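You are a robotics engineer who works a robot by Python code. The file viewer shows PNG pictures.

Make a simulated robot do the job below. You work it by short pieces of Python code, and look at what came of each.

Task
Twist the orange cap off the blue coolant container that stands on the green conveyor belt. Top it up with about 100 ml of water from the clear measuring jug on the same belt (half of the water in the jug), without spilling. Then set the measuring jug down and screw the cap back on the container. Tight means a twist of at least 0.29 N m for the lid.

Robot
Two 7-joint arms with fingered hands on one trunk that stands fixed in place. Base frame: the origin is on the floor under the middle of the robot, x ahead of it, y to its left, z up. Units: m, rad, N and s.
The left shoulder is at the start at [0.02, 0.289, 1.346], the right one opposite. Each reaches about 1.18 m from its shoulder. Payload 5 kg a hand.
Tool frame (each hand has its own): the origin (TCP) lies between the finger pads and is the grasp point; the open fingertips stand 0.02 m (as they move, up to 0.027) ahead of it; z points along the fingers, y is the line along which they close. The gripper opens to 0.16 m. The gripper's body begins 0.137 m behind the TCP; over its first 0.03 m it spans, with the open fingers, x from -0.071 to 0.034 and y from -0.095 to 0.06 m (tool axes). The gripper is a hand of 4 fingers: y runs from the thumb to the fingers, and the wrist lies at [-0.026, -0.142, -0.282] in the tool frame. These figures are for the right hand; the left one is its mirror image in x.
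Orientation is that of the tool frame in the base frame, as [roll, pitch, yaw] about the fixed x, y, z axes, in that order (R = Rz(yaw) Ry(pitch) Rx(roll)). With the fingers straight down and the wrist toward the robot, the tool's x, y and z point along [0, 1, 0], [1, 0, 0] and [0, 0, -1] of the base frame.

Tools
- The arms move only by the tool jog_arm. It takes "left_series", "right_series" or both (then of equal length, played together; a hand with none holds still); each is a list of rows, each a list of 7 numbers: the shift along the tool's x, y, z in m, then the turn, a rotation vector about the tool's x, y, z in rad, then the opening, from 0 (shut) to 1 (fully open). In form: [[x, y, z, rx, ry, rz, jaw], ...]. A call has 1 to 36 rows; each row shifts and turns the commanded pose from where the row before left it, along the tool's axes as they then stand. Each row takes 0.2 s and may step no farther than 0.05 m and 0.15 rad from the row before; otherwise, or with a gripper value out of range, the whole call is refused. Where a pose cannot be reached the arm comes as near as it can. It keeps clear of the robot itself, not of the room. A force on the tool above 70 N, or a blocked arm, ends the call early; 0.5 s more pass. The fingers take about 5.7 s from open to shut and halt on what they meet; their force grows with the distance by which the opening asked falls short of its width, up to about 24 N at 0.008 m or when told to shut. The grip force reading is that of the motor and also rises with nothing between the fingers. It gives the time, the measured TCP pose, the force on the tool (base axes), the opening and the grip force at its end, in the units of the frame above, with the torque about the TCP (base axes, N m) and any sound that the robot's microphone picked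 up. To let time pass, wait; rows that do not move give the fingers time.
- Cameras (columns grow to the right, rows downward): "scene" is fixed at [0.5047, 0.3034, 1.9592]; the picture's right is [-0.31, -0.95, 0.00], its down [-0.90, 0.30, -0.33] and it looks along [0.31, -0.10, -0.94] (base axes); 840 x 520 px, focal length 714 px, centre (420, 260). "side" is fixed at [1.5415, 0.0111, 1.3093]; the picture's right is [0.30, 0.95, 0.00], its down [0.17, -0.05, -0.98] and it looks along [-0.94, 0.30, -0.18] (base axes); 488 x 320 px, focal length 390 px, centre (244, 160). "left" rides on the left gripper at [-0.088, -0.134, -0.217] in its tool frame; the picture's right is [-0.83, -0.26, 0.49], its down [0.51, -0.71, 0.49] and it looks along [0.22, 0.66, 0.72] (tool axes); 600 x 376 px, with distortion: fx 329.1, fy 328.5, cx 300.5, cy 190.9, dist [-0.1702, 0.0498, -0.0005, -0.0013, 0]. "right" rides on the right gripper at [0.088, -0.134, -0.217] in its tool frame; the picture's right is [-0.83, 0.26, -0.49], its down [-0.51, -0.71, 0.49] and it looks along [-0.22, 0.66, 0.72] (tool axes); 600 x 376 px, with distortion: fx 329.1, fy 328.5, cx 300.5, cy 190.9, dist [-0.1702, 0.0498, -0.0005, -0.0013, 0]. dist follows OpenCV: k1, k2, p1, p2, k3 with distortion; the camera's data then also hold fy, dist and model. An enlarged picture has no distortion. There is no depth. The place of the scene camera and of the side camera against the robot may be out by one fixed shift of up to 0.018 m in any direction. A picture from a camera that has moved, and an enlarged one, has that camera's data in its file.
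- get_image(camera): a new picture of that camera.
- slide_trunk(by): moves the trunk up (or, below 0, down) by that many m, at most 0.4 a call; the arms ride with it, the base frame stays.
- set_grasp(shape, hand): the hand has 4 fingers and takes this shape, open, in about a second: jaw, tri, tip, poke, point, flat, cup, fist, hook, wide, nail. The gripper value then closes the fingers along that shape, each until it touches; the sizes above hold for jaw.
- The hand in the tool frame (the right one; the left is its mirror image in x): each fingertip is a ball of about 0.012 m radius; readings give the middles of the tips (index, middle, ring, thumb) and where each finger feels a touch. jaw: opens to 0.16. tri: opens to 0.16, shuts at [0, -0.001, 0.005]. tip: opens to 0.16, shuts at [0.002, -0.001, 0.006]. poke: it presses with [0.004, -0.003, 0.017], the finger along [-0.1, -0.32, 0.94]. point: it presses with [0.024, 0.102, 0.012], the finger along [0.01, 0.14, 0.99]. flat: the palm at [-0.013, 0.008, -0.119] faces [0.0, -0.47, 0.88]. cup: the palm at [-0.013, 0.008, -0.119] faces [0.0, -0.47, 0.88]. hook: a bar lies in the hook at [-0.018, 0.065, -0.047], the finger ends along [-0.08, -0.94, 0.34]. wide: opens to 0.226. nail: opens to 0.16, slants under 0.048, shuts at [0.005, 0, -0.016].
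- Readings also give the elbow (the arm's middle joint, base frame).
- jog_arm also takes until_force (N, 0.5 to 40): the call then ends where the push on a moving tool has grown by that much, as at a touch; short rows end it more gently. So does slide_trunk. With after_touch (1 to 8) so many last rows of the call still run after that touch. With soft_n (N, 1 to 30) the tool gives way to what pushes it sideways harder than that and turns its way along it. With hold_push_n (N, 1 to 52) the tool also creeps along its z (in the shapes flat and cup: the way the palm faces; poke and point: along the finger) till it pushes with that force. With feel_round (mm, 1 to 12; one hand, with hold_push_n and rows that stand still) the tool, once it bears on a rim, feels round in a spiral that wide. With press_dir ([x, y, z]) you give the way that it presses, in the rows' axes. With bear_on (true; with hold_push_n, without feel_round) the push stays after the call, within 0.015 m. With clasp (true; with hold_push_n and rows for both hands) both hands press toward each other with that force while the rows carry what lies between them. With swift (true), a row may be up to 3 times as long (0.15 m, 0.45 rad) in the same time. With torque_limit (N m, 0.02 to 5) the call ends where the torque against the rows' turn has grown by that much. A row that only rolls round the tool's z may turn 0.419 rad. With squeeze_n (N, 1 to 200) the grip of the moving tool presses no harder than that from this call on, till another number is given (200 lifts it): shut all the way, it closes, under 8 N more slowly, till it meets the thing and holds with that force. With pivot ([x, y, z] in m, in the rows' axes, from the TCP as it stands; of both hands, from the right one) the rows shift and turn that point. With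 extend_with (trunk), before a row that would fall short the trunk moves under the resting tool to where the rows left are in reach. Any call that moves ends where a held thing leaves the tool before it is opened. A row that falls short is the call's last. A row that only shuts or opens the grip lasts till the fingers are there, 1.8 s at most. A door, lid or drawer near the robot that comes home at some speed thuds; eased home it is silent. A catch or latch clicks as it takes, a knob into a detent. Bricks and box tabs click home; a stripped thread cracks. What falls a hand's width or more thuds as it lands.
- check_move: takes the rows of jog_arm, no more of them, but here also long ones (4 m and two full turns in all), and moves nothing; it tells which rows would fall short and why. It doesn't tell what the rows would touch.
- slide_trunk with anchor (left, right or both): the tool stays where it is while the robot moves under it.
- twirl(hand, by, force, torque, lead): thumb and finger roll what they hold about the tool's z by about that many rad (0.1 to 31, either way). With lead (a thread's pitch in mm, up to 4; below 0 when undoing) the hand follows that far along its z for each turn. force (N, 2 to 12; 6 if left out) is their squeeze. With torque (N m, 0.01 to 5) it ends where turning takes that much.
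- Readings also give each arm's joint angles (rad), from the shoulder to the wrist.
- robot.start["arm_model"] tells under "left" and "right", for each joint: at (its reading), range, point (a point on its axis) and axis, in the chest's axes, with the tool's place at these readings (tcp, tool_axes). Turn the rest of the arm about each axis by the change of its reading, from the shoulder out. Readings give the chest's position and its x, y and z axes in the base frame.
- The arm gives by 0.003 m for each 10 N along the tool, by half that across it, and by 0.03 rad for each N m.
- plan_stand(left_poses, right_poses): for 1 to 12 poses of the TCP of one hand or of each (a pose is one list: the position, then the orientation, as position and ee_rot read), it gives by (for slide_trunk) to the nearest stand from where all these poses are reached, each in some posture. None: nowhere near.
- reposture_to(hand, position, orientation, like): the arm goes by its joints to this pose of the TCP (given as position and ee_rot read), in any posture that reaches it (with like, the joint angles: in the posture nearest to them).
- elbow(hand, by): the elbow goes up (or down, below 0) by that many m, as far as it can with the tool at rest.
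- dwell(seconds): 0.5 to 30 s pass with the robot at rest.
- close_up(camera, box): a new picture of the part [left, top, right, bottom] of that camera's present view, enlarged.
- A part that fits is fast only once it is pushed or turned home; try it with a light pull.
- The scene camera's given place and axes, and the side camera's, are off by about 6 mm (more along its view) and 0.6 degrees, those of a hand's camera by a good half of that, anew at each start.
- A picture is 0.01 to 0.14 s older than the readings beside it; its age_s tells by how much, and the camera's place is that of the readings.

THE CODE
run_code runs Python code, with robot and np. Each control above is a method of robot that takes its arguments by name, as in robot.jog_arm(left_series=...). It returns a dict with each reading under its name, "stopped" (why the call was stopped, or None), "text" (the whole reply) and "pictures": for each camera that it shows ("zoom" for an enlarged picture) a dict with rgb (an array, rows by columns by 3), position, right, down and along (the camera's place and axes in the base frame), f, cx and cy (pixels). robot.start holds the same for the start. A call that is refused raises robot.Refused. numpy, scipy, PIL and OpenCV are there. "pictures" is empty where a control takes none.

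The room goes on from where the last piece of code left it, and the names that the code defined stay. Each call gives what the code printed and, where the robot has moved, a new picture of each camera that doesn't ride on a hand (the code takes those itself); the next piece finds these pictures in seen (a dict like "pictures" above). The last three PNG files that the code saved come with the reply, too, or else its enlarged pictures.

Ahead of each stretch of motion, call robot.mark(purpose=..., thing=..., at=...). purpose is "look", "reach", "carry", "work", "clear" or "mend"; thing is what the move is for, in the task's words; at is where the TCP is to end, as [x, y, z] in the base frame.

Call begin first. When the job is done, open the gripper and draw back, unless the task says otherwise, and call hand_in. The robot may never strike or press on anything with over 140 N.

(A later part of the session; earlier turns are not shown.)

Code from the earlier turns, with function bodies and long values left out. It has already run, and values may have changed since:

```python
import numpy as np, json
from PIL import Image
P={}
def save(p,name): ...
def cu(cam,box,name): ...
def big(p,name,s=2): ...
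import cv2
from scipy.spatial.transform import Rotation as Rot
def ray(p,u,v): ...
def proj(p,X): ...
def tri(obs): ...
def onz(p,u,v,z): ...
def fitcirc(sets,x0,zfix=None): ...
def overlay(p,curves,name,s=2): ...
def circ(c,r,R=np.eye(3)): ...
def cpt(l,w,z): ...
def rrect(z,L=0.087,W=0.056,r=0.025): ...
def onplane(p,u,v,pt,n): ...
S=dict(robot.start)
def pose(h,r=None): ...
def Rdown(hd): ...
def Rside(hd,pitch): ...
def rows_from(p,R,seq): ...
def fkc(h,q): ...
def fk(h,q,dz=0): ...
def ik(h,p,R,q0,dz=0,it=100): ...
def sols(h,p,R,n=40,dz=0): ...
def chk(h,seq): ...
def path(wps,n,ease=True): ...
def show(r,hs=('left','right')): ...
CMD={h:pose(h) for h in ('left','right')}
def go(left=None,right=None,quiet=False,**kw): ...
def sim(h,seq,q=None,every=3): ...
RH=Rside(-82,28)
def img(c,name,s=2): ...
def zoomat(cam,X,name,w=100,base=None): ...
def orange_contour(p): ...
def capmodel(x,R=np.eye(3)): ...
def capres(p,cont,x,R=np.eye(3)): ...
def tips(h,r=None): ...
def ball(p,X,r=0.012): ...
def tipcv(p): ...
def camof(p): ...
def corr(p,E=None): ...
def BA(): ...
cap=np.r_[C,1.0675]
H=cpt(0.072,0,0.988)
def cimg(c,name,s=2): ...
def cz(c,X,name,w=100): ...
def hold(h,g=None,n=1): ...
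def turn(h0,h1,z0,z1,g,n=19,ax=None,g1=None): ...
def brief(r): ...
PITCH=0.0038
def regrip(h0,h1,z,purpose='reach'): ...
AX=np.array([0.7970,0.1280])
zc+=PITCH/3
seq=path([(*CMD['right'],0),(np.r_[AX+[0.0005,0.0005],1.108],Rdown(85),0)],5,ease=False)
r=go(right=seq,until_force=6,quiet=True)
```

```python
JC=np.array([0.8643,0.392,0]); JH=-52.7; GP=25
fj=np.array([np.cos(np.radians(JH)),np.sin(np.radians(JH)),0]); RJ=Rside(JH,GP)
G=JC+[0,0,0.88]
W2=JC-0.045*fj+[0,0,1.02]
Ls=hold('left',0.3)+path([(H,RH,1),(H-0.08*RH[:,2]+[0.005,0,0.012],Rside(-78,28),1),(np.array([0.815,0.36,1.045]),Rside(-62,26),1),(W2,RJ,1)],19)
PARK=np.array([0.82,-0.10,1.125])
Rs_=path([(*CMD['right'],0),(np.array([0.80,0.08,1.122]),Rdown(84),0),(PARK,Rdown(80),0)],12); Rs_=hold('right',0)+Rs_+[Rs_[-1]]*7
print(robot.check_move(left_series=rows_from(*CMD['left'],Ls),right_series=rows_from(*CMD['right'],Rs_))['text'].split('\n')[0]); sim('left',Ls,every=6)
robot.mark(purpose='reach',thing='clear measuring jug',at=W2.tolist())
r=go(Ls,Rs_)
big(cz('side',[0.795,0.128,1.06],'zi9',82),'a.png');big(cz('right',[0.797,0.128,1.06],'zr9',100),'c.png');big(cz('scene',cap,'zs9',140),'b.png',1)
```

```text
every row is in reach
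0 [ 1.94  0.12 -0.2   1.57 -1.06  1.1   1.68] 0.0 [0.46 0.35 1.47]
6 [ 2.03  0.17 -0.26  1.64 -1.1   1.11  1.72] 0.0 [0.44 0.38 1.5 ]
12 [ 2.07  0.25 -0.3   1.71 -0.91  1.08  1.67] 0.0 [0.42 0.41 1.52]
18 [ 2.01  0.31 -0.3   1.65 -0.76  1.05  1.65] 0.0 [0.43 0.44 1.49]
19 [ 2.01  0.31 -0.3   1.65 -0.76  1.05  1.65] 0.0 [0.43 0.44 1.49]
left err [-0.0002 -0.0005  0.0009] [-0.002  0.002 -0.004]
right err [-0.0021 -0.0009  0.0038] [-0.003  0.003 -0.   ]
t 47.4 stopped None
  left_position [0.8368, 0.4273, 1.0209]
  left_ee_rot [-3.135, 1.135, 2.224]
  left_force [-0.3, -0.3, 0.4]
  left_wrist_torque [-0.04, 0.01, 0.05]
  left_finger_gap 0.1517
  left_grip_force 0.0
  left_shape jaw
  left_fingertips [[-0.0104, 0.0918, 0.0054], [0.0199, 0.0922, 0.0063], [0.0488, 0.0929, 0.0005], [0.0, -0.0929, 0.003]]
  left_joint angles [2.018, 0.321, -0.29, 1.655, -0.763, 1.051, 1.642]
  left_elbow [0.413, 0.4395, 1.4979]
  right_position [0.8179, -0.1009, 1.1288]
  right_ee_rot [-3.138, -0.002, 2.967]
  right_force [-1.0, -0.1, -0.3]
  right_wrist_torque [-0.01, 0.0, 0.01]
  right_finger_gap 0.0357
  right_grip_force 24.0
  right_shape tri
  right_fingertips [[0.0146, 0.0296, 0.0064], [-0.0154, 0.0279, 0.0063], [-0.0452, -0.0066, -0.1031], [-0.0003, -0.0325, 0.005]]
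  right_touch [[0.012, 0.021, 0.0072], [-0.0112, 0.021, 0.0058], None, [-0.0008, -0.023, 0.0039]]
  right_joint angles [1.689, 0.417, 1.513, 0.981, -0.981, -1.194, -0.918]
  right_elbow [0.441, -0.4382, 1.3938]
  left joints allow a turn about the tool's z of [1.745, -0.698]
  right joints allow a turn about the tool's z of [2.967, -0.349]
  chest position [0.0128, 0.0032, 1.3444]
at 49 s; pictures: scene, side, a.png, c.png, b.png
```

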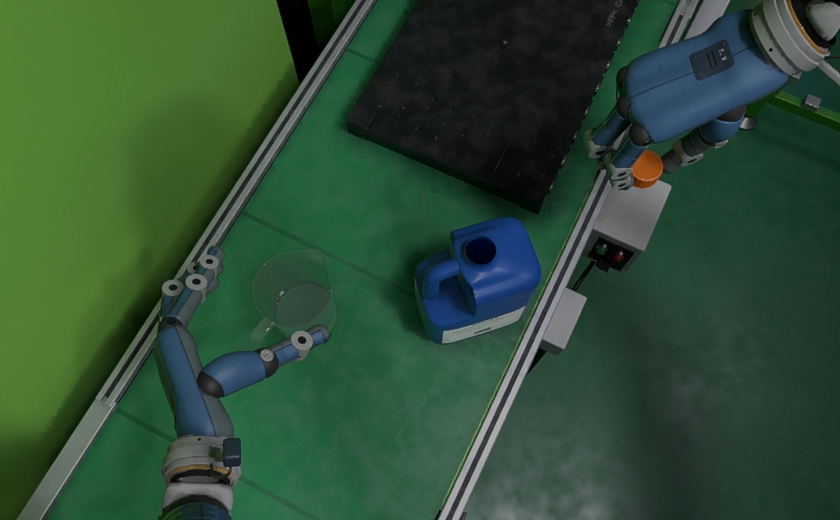

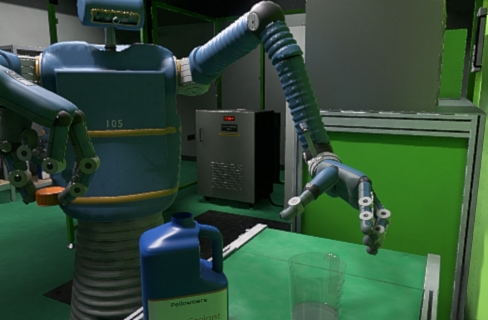

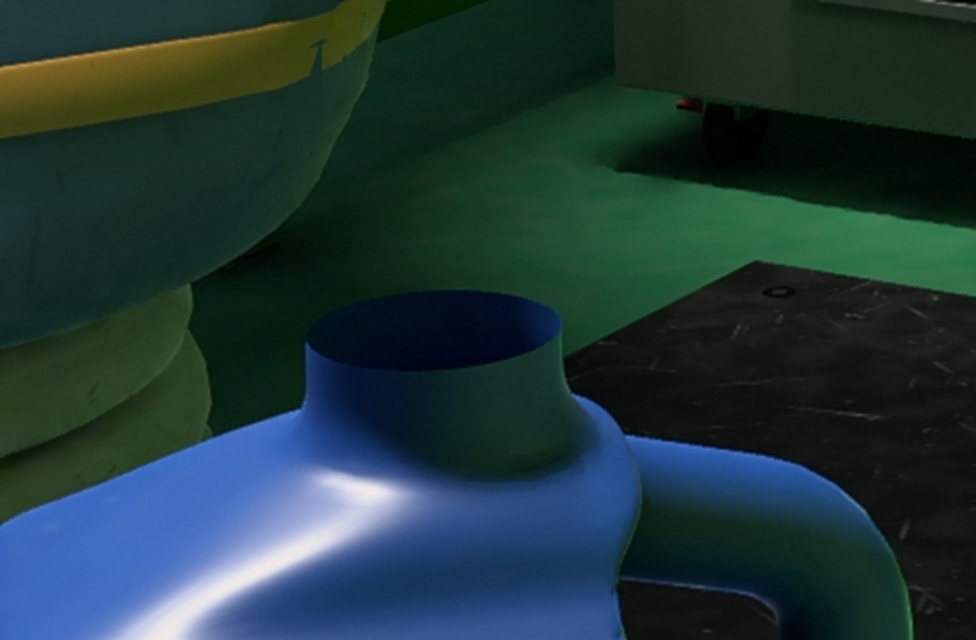

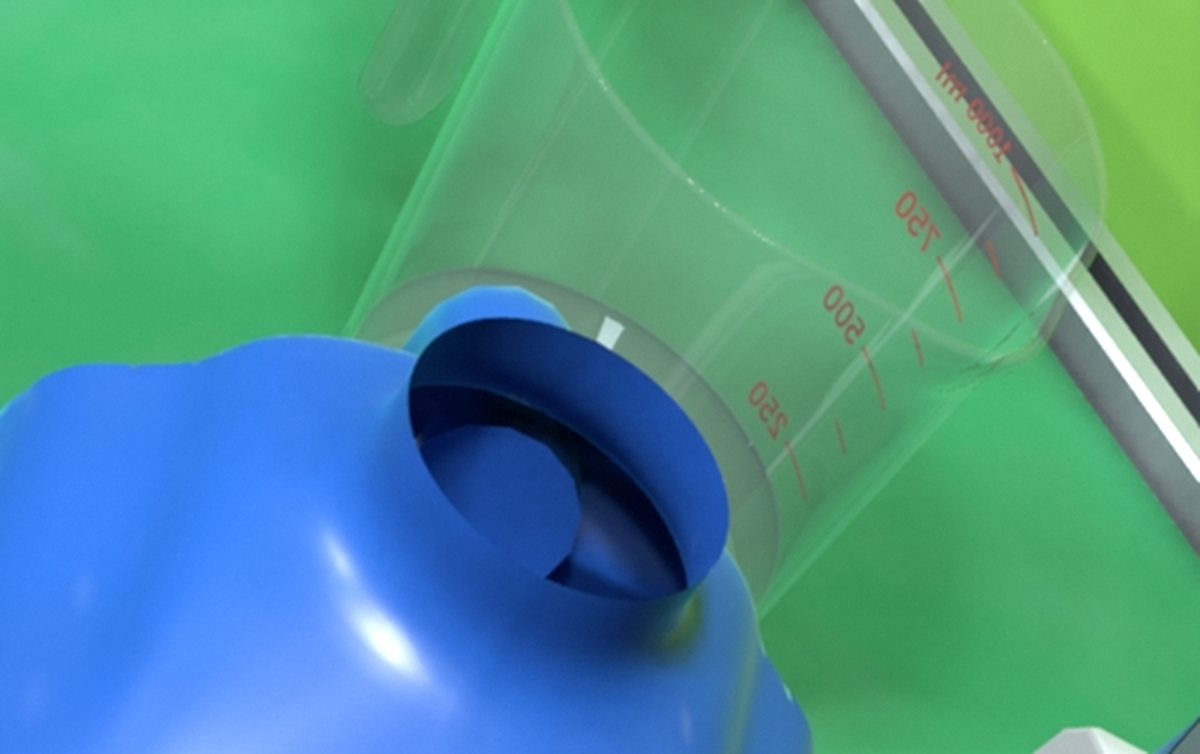

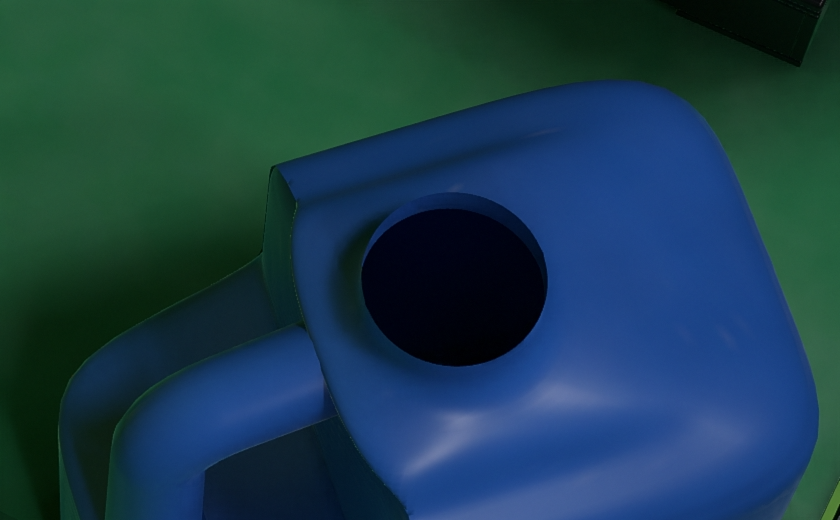

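```python
h2=lambda L:[(a/2,b/2) for a,b in L]
n_i=h2([(306,340),(330,313),(380,296),(445,290),(510,296),(550,308),(561,321),(540,347),(490,364),(425,371),(360,367),(320,355)])
n_r=h2([(409,395),(425,345),(460,324),(505,318),(570,331),(640,370),(700,435),(728,510),(715,570),(685,592),(640,600),(550,580),(470,525),(420,450)])
n_s=[(362,275),(372,238),(405,204),(455,193),(505,208),(537,242),(548,283),(535,325),(500,356),(456,366),(410,354),(375,320)]
sets=[(corr(P['zi9']),n_i),(corr(P['zr9']),n_r),(corr(P['zs9']),n_s)]
x,e=fitcirc(sets,[.797,.128,1.06,.021]);print('neck',x,e); NECK=x[:3].copy()
for s in sets: print(fitcirc([s],x,x[2]))
def enh(p,name,s=2,curves=[]):
    a=np.asarray(p['rgb']).astype(float); g=cv2.GaussianBlur(a,(0,0),12); b=np.clip(g*1.1+(cv2.GaussianBlur(a,(0,0),0.6)-g)*3.5,0,255)
    q=dict(p);q['rgb']=b; overlay(q,curves,name,s)
jc=[(circ(JC+[0,0,.946],.0588),'red'),(circ(JC+[0,0,.8318],.0499),'cyan'),(circ(JC+[0,0,.804],.0495),'yellow'),(np.array([JC+fj*0.071+[0,0,.946]]),'red')]
enh(cz('right',JC+[0,0,.89],'zr9j',150),'a.png',2,jc)
enh(cz('side',JC+[0,0,.89],'zi9j',110),'b.png',2,jc)
cimg('left','l9')
r=robot.dwell(seconds=2); S.update(r); print(r['left_force'],r.get('left_mean force'),r['left_wrist_torque'])
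```

```text
neck [0.7975 0.1265 1.0574 0.0209] 0.0016
(array([0.7965, 0.1282, 1.0574, 0.021 ]), np.float64(0.0002))
(array([0.798 , 0.1238, 1.0574, 0.0208]), np.float64(0.0002))
(array([0.7977, 0.1279, 1.0574, 0.0208]), np.float64(0.0001))
[0.2, -0.2, -0.5] [0.06, -0.01, 0.03] [0.01, -0.01, -0.01]
at 54 s; pictures: scene, side, a.png, b.png, l9.png
```

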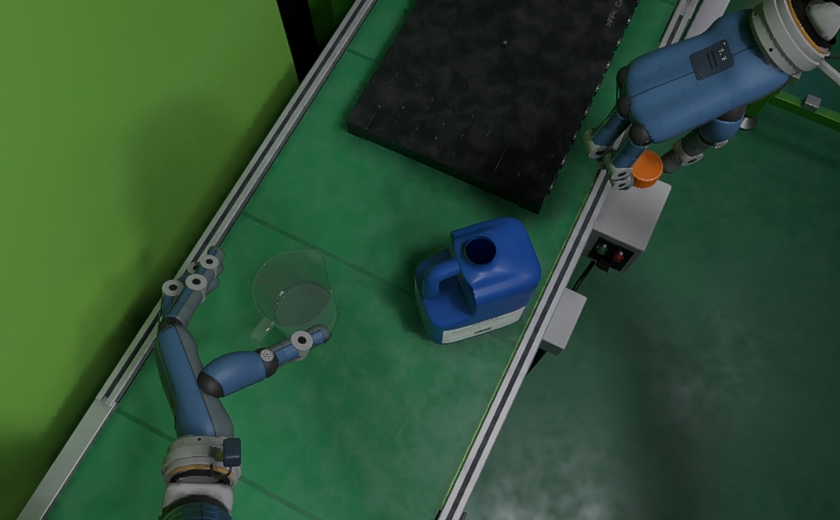

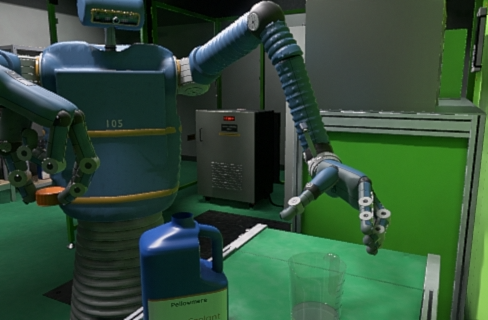

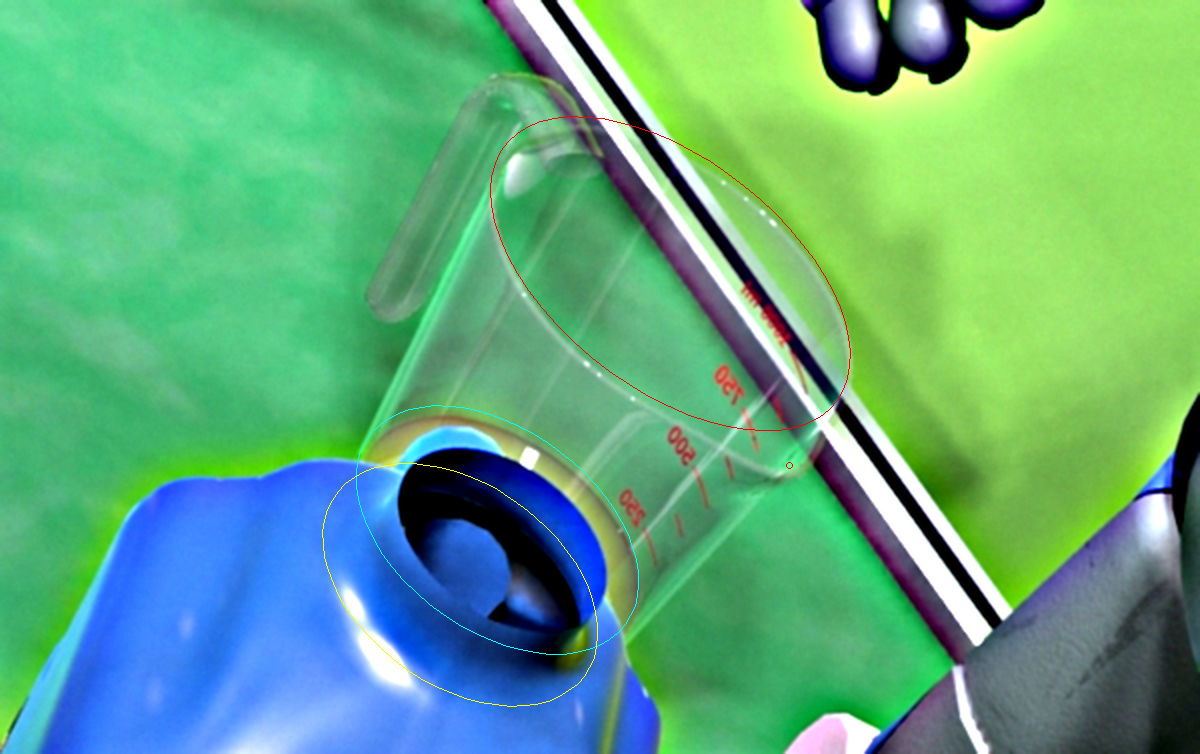

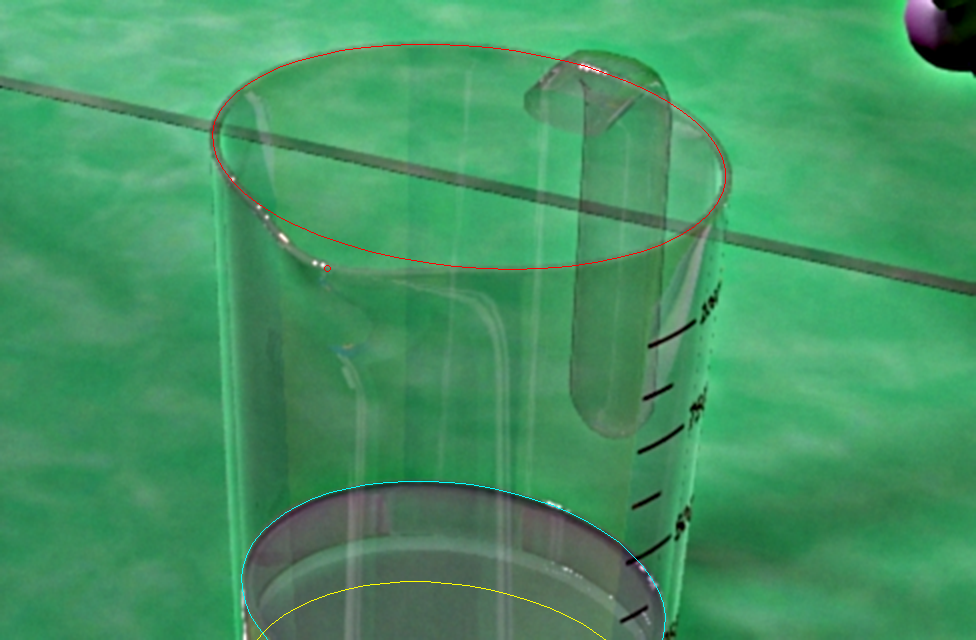

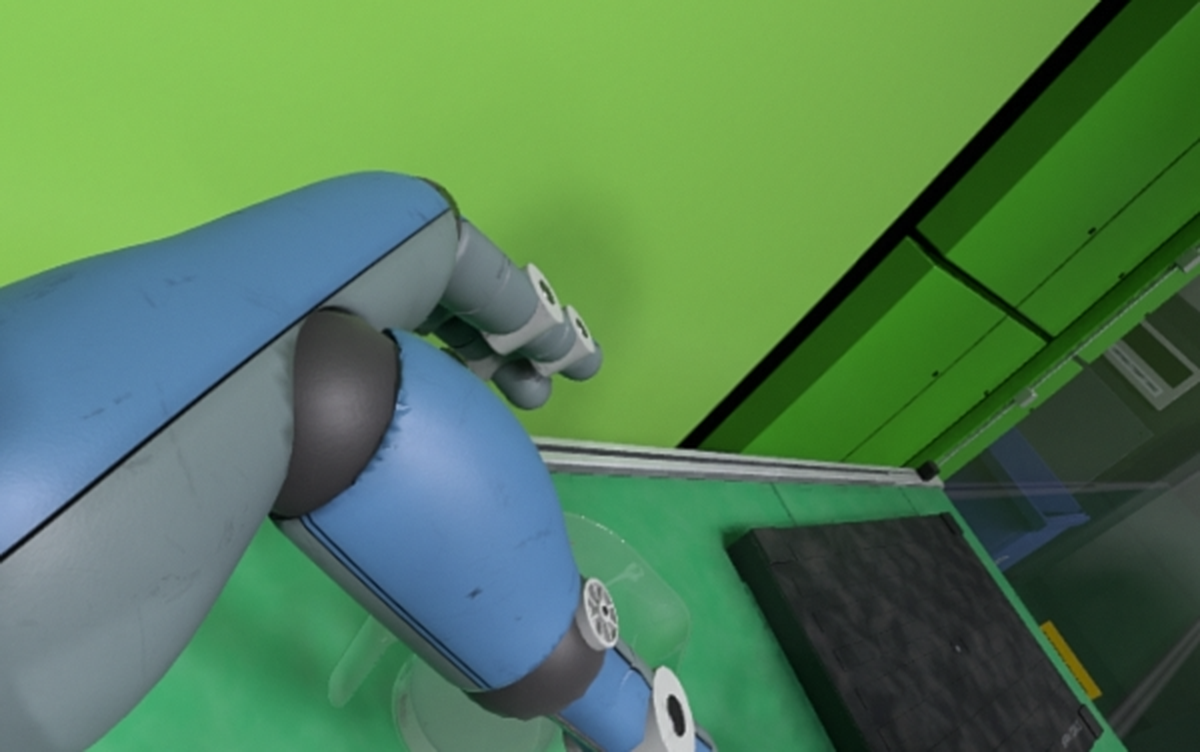

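```python
NECK=np.array([0.7972,0.1280,1.058])
robot.mark(purpose='reach',thing='clear measuring jug',at=G.tolist())
Ls=path([(W2,RJ,1),(JC-0.028*fj+[0,0,0.93],RJ,1),(G,RJ,0.86)],12)
r=go(Ls)
big(cz('scene',JC+[0,0,.9],'zs10',280),'a.png',1.4);big(cz('right',JC+[0,0,.89],'zr10',200),'b.png');cimg('left','l10')
```

```text
left err [-0.0005  0.0003  0.0012] [-0.001  0.001 -0.002]
t 57.6 stopped None
  left_position [0.8638, 0.3923, 0.8812]
  left_ee_rot [-3.138, 1.135, 2.223]
  left_force [1.6, 1.9, 1.8]
  left_wrist_torque [-0.04, 0.0, 0.03]
  left_finger_gap 0.1404
  left_grip_force 14.1
  left_shape jaw
  left_fingertips [[-0.0112, 0.0727, 0.0102], [0.019, 0.0759, 0.0062], [0.0477, 0.0812, 0.0014], [-0.0001, -0.0666, 0.0078]]
  left_touch [[-0.0146, 0.0514, -0.0244], None, None, [-0.0017, -0.057, 0.0004]]
  left_joint angles [1.7, 0.288, -0.169, 1.4, -0.639, 1.059, 1.593]
  left_elbow [0.4452, 0.4215, 1.3675]
  left joints allow a turn about the tool's z of [1.222, -0.873]
  chest position [0.0126, 0.0022, 1.3434]
Traceback (most recent call last):
  File "code27", line 6, in <module>
    big(cz('scene',JC+[0,0,.9],'zs10',280),'a.png',1.4);big(cz('right',JC+[0,0,.89],'zr10',200),'b.png');cimg('left','l10')
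    ~~~^^^^^^^^^^^^^^^^^^^^^^^^^^^^^^^^^^^^^^^^^^^^^^^^
  File "code2", line 3, in big
    im=Image.fromarray(np.asarray(p['rgb']).astype(np.uint8)); im=im.resize((im.width*s,im.height*s),Image.LANCZOS); im.save(name)
                                                                  ~~~~~~~~~^^^^^^^^^^^^^^^^^^^^^^^^^^^^^^^^^^^^^^^^
TypeError: 'float' object cannot be interpreted as an integer
at 58 s; pictures: scene, side, 113_zoom.png
```

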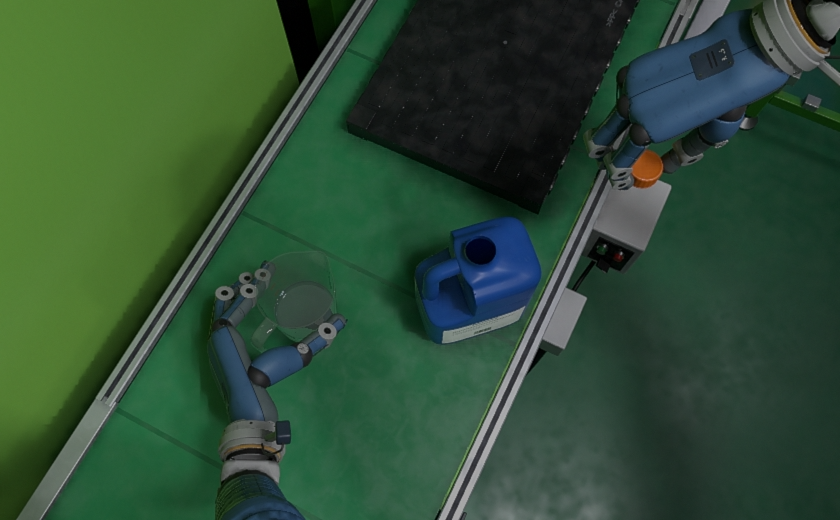

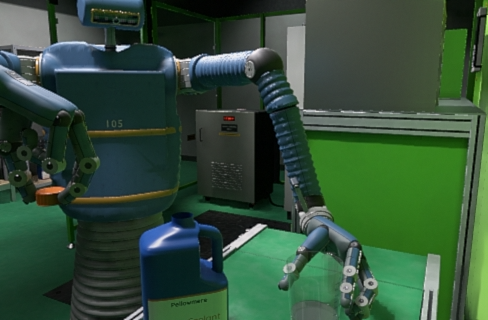

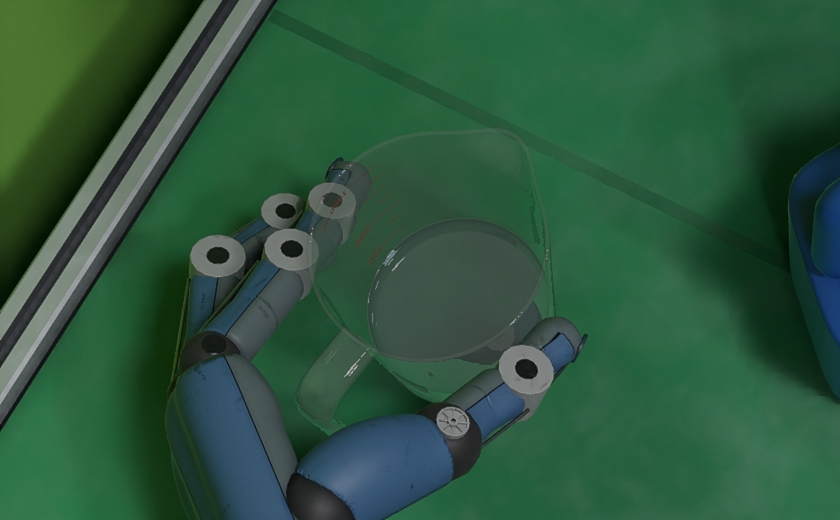

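```python
def big(p,name,s=2):
    im=Image.fromarray(np.asarray(p['rgb']).astype(np.uint8)); im=im.resize((int(im.width*s),int(im.height*s)),Image.LANCZOS); im.save(name)
a=cz('scene',JC+[0,0,.9],'zs10',240); enh(a,'a.png',1.4,jc+tipcv(a))
b=cz('right',JC+[0,0,.89],'zr10',200); overlay(b,jc+tipcv(b),'b.png')
c=cz('side',JC+[0,0,.92],'zi10',150); overlay(c,jc+tipcv(c),'c.png')
```

```text
at 58 s; pictures: a.png, b.png, c.png
```

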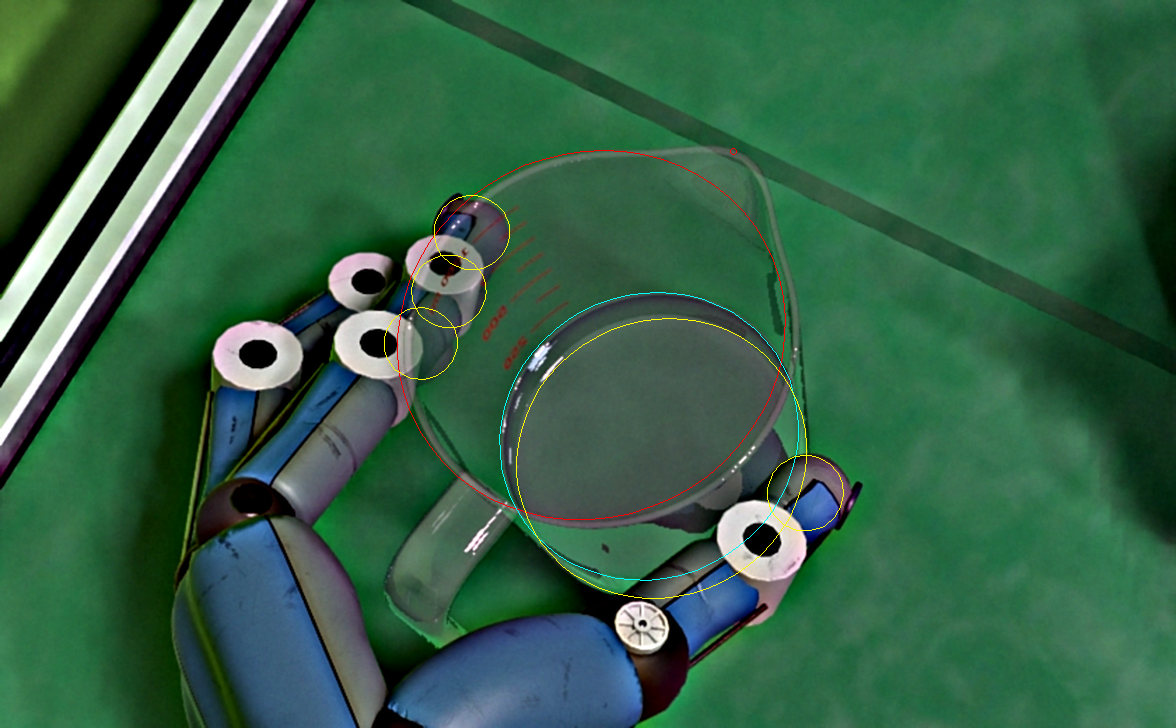

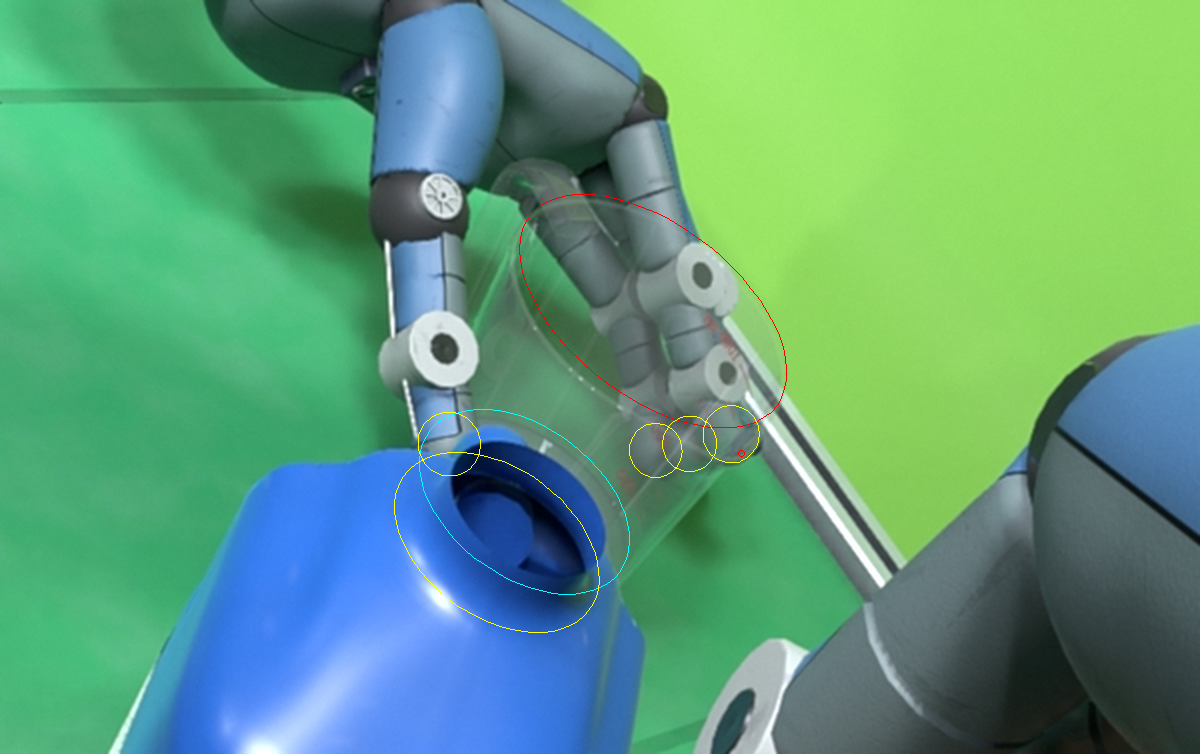

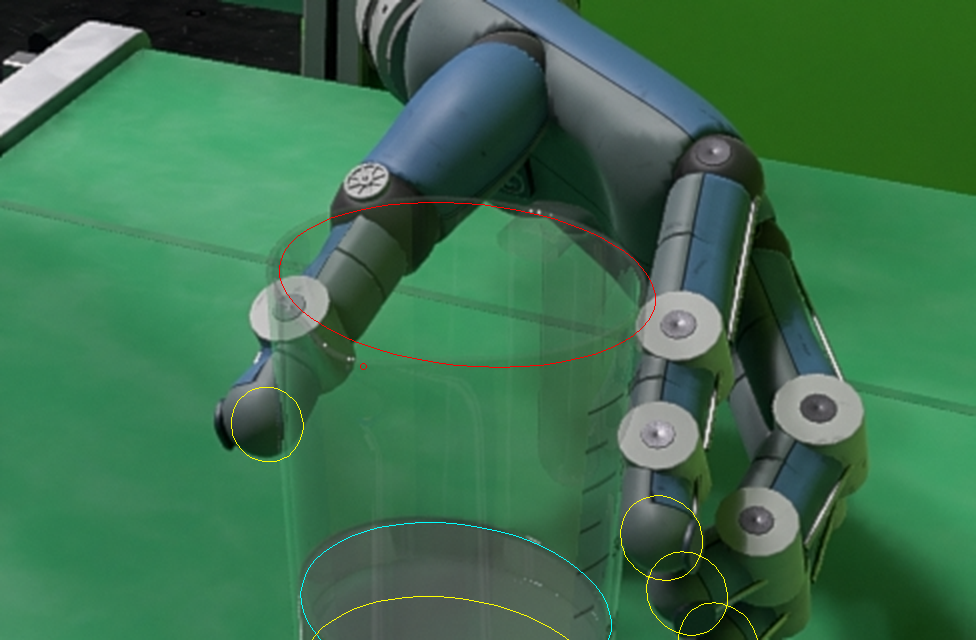

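```python
r=go(hold('left',0,4))
a=cz('scene',JC+[0,0,.9],'zs11',240); enh(a,'a.png',1.4,jc+tipcv(a))
b=cz('right',JC+[0,0,.89],'zr11',200); overlay(b,jc+tipcv(b),'b.png')
c=cz('side',JC+[0,0,.92],'zi11',150); overlay(c,jc+tipcv(c),'c.png')
```

```text
left err [-0.0011 -0.0013  0.0007] [ 0.001  0.    -0.001]
t 59.1 stopped None
  left_position [0.8632, 0.3907, 0.8807]
  left_ee_rot [3.141, 1.134, 2.22]
  left_force [2.0, -0.7, 0.4]
  left_mean force [0.69, -0.33, 0.4]
  left_wrist_torque [0.08, -0.02, -0.04]
  left_finger_gap 0.1039
  left_grip_force 23.9
  left_shape jaw
  left_fingertips [[-0.0105, 0.0669, 0.0057], [0.0188, 0.0681, 0.0054], [0.0486, 0.065, -0.0014], [-0.0002, -0.0615, 0.005]]
  left_touch [[-0.0109, 0.0578, 0.0028], [0.0184, 0.0594, 0.0052], [0.0474, 0.0542, 0.0018], [0.0, -0.0513, 0.0012]]
  left_joint angles [1.7, 0.288, -0.169, 1.4, -0.637, 1.059, 1.59]
  left_elbow [0.4512, 0.4206, 1.3662]
  left joints allow a turn about the tool's z of [1.222, -0.873]
  chest position [0.0128, 0.0021, 1.3434]
at 59 s; pictures: scene, side, a.png, b.png, c.png
```

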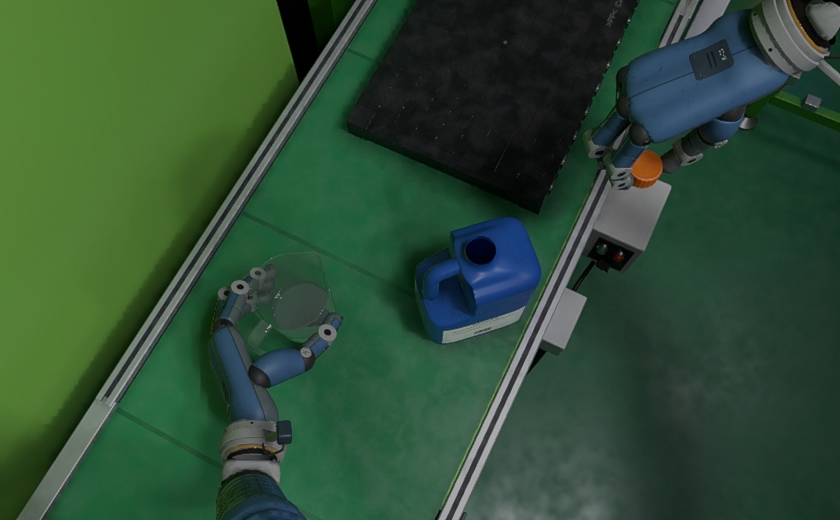

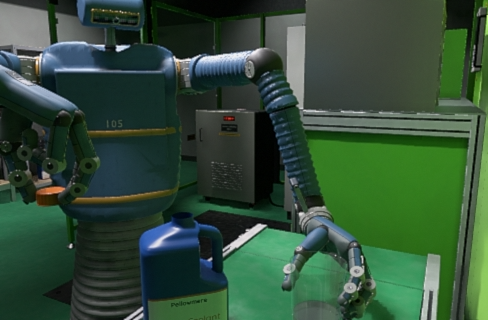

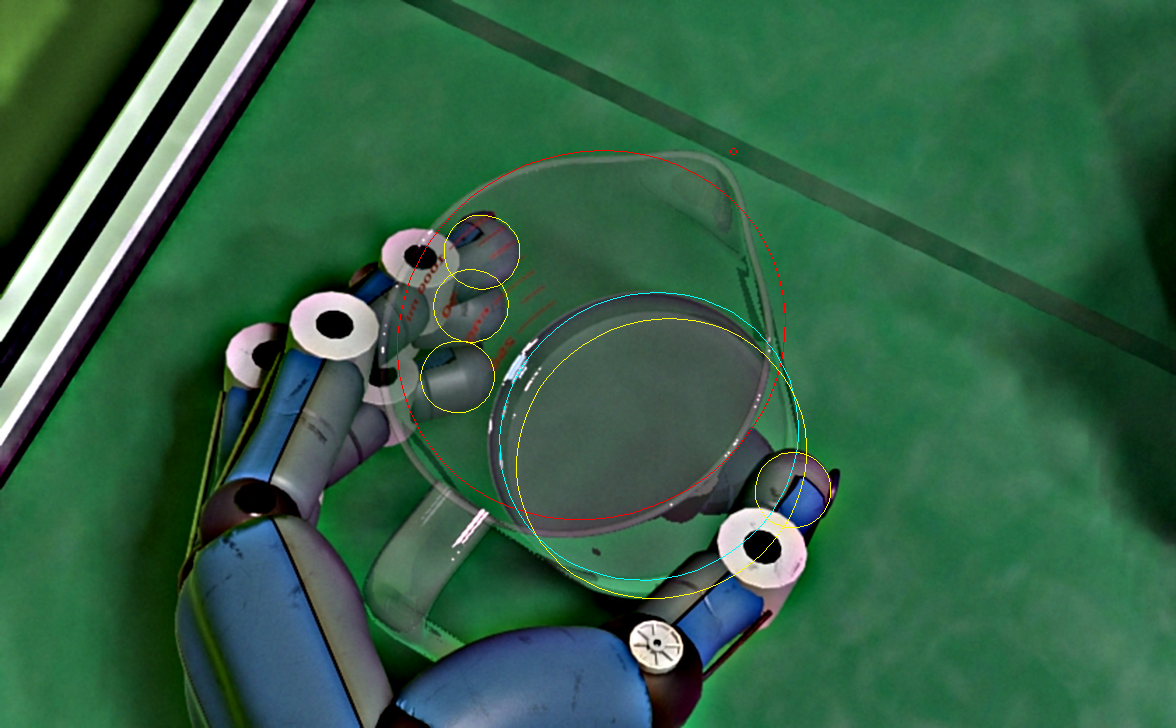

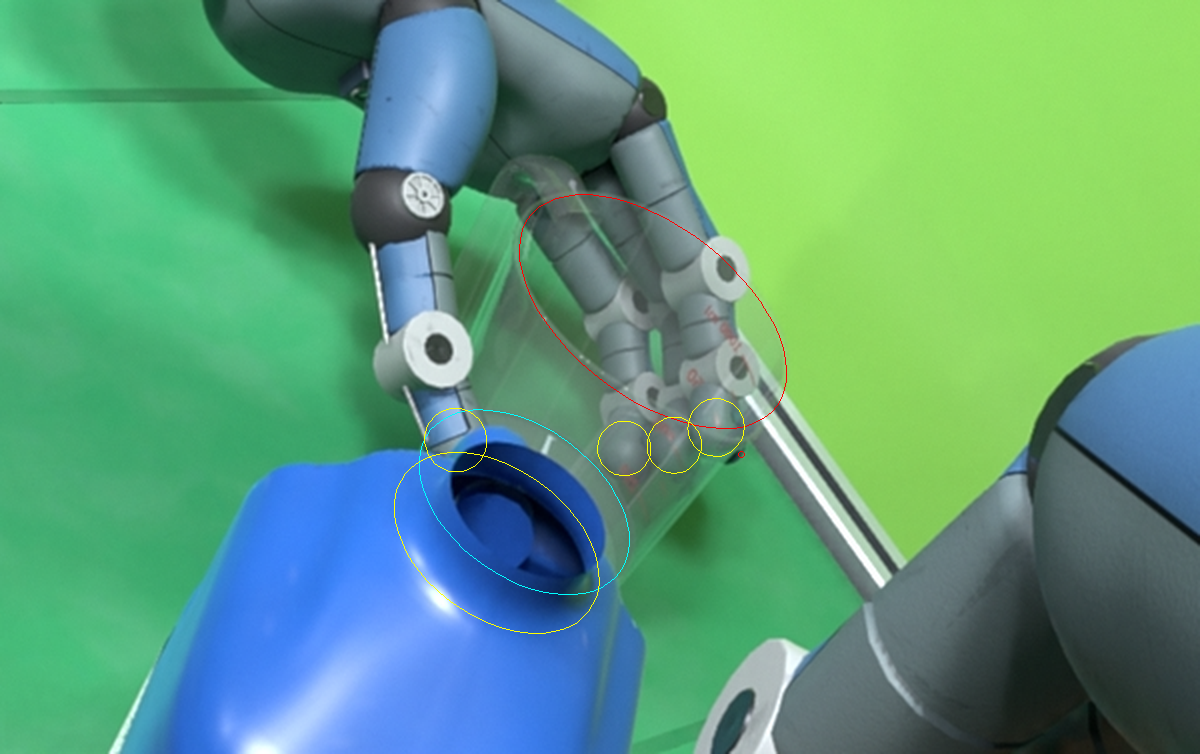

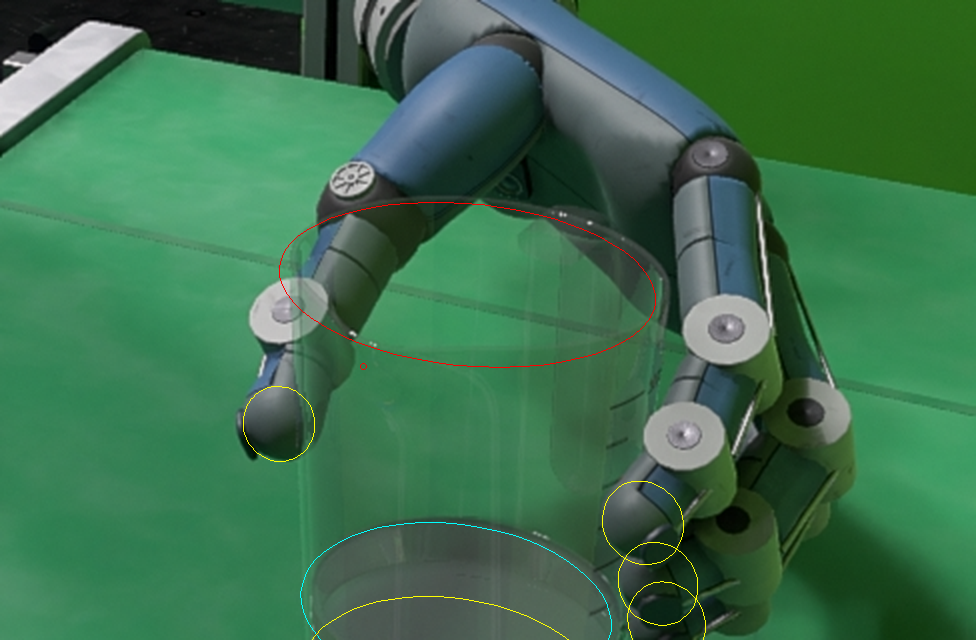

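```python
GRASP=pose('left')
ZB=0.8053; HJ=0.946-ZB; RB=0.0481; RT=0.0578
def vol(th,rl,hl):
    th=np.radians(th); h=(np.arange(1400)+.5)/1400*HJ; r=RB+(RT-RB)*h/HJ
    x0=np.clip((rl+(h-hl)/np.tan(th))/r,-1,1)
    return float((r*r*(np.arccos(x0)-x0*np.sqrt(1-x0*x0))).sum()*HJ/1400*1e6)
for th in range(56,84,2): print(th,[round(vol(th,*m)) for m in [(0.070,HJ),(RT,HJ),(0.0557,HJ-0.03)]])
# scale marks
pp=corr(P['zi9j'])
for nm,(u,v) in {'1000':(650,346),'750':(639,452),'500':(627,563)}.items():
    o,d=ray(pp,u/2,v/2); ts=np.linspace(0.6,1.1,5000); X=o+ts[:,None]*d
    f=np.linalg.norm(X[:,:2]-JC[:2],axis=1)-(RB+0.002+(RT-RB)*(X[:,2]-ZB)/HJ); z=X[np.argmax(f<0),2]; h=z-ZB; r=RB+(RT-RB)*h/HJ
    print(nm,z.round(4),np.pi/3*h*(RB*RB+RB*r+r*r)*1e6)
```

```text
56 [331, 469, 273]
58 [287, 423, 244]
60 [246, 379, 217]
62 [206, 336, 191]
64 [170, 295, 167]
66 [136, 256, 144]
68 [106, 219, 123]
70 [79, 183, 103]
72 [55, 150, 84]
74 [34, 120, 67]
76 [18, 91, 51]
78 [7, 66, 36]
80 [1, 43, 24]
82 [0, 24, 13]
1000 0.922 997.9827410137908
750 0.8956 744.5949305295426
500 0.8675 493.36743592510254
at 59 s; pictures: none, as the robot has not moved
```

```python
def Rjug(hd,tilt,roll=0): return Rot.from_euler('ZYX',[hd,tilt,roll],degrees=True).as_matrix()
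pg,Rg=GRASP
rimT=Rg.T@(JC+[-0.003,0.006,0.947]-pg); RjT=Rg.T@Rjug(JH,0); LIP=np.array([0.0705,0,0])
def tcp_for(lip,hd,tilt):
    Rj=Rjug(hd,tilt); R=Rj@RjT.T; return np.array(lip)-Rj@LIP-R@rimT,R
def jugpose(p=None,R=None):
    if p is None: p,R=pose('left')
    return p+R@rimT,R@RjT
def rimshape(t): 
    a=np.abs((t+np.pi)%(2*np.pi)-np.pi); return 0.0588+0.0117*np.interp(np.degrees(a),[0,3,6,10,15,20,25,30,35,42],[1,.97,.88,.68,.45,.27,.14,.06,.02,0])
def jugcurves(c,Rj):
    t=np.linspace(-np.pi,np.pi,241); rim=np.c_[rimshape(t)*np.cos(t),rimshape(t)*np.sin(t),0*t]
    return [(c+rim@Rj.T,'red'),(circ(c-0.142*Rj[:,2],0.0495,Rj),'yellow'),(c+np.array([[-.057,0,-.0105],[-.092,0,-.0156],[-.0943,0,-.119]])@Rj.T,'magenta')]
def clearance(seq):
    pts=np.vstack([circ([0,0,-h],0.06-0.0105*h/0.143) for h in np.linspace(0,0.143,15)]+[LIP+[0.001,0,0]])
    obs=np.vstack([circ(NECK,0.022),rrect(0.93,.085,.057)]+[circ(cpt(l,0,z),0.013) for l,z in [(.03,1.035),(.045,1.034),(.06,1.03),(.07,1.015),(.07,.99),(.07,.96)]]+[np.array([cpt(0.03,w,1.045-0.04*(abs(w)/.057)**1.5) for w in np.linspace(-.057,.057,15)])])
    from scipy.spatial import cKDTree; T=cKDTree(obs); out=[]
    for p,R,g in seq:
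        c,Rj=jugpose(p,R); out.append(T.query(c+pts@Rj.T)[0].min())
    return np.round(out,3)
ST=tcp_for(NECK+[0,0.035,0.042],-90,48)
Ls=path([(*CMD['left'],0),(G+[-0.003,-0.008,0.07],RJ,0),(*tcp_for([0.835,0.25,1.09],-70,18),0),(*ST,0)],32)
print(clearance(Ls)); q=sim('left',Ls,every=4)
more=[(*tcp_for(NECK+[0,0.007,0.019],-90,t),0) for t in (58,64,70,76,80)]; print(clearance(more)); sim('left',more,q,1)
print(robot.check_move(left_series=rows_from(*CMD['left'],Ls+more[:4]))['text'].split('\n')[0])
```

```text
[0.131 0.132 0.132 0.132 0.131 0.131 0.129 0.128 0.122 0.114 0.106 0.097 0.089 0.082 0.075 0.071 0.067 0.063 0.061 0.058 0.057 0.054 0.052 0.051 0.049 0.048
 0.046 0.045 0.044 0.043 0.042 0.042]
0 [ 1.7   0.29 -0.17  1.39 -0.64  1.05  1.6 ] 0.0 [0.46 0.42 1.36]
4 [ 1.77  0.28 -0.18  1.46 -0.65  1.04  1.6 ] 0.0 [0.46 0.42 1.39]
8 [ 1.9   0.26 -0.23  1.57 -0.71  1.01  1.6 ] 0.0 [0.45 0.41 1.45]
12 [ 2.08  0.18 -0.31  1.69 -0.88  0.94  1.62] 0.0 [0.43 0.38 1.52]
16 [ 2.19  0.08 -0.36  1.74 -1.05  0.85  1.68] 0.0 [0.41 0.34 1.57]
20 [ 2.27 -0.03 -0.38  1.74 -1.19  0.77  1.72] 0.0 [0.39 0.29 1.6 ]
24 [ 2.32 -0.15 -0.4   1.71 -1.35  0.7   1.8 ] 0.0 [0.38 0.24 1.62]
28 [ 2.33 -0.22 -0.41  1.69 -1.46  0.68  1.86] 0.0 [0.37 0.21 1.62]
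31 [ 2.33 -0.24 -0.42  1.68 -1.49  0.67  1.88] 0.0 [0.37 0.2  1.62]
[0.02  0.023 0.024 0.024 0.024]
0 [ 2.35 -0.4  -0.41  1.69 -1.53  0.54  1.96] 0.0 [0.35 0.13 1.61]
1 [ 2.39 -0.4  -0.33  1.68 -1.72  0.41  2.08] 0.0 [0.34 0.13 1.62]
2 [ 2.43 -0.4  -0.25  1.67 -2.04  0.29  2.34] 0.0 [0.33 0.12 1.63]
3 [ 2.46 -0.4  -0.18  1.65 -2.58  0.23  2.82] 0.003 [0.32 0.12 1.64]
4 [ 2.46 -0.4  -0.18  1.64 -2.77  0.25  3.  ] 0.023 [0.32 0.12 1.64]
every row is in reach
at 59 s; pictures: scene, side
```

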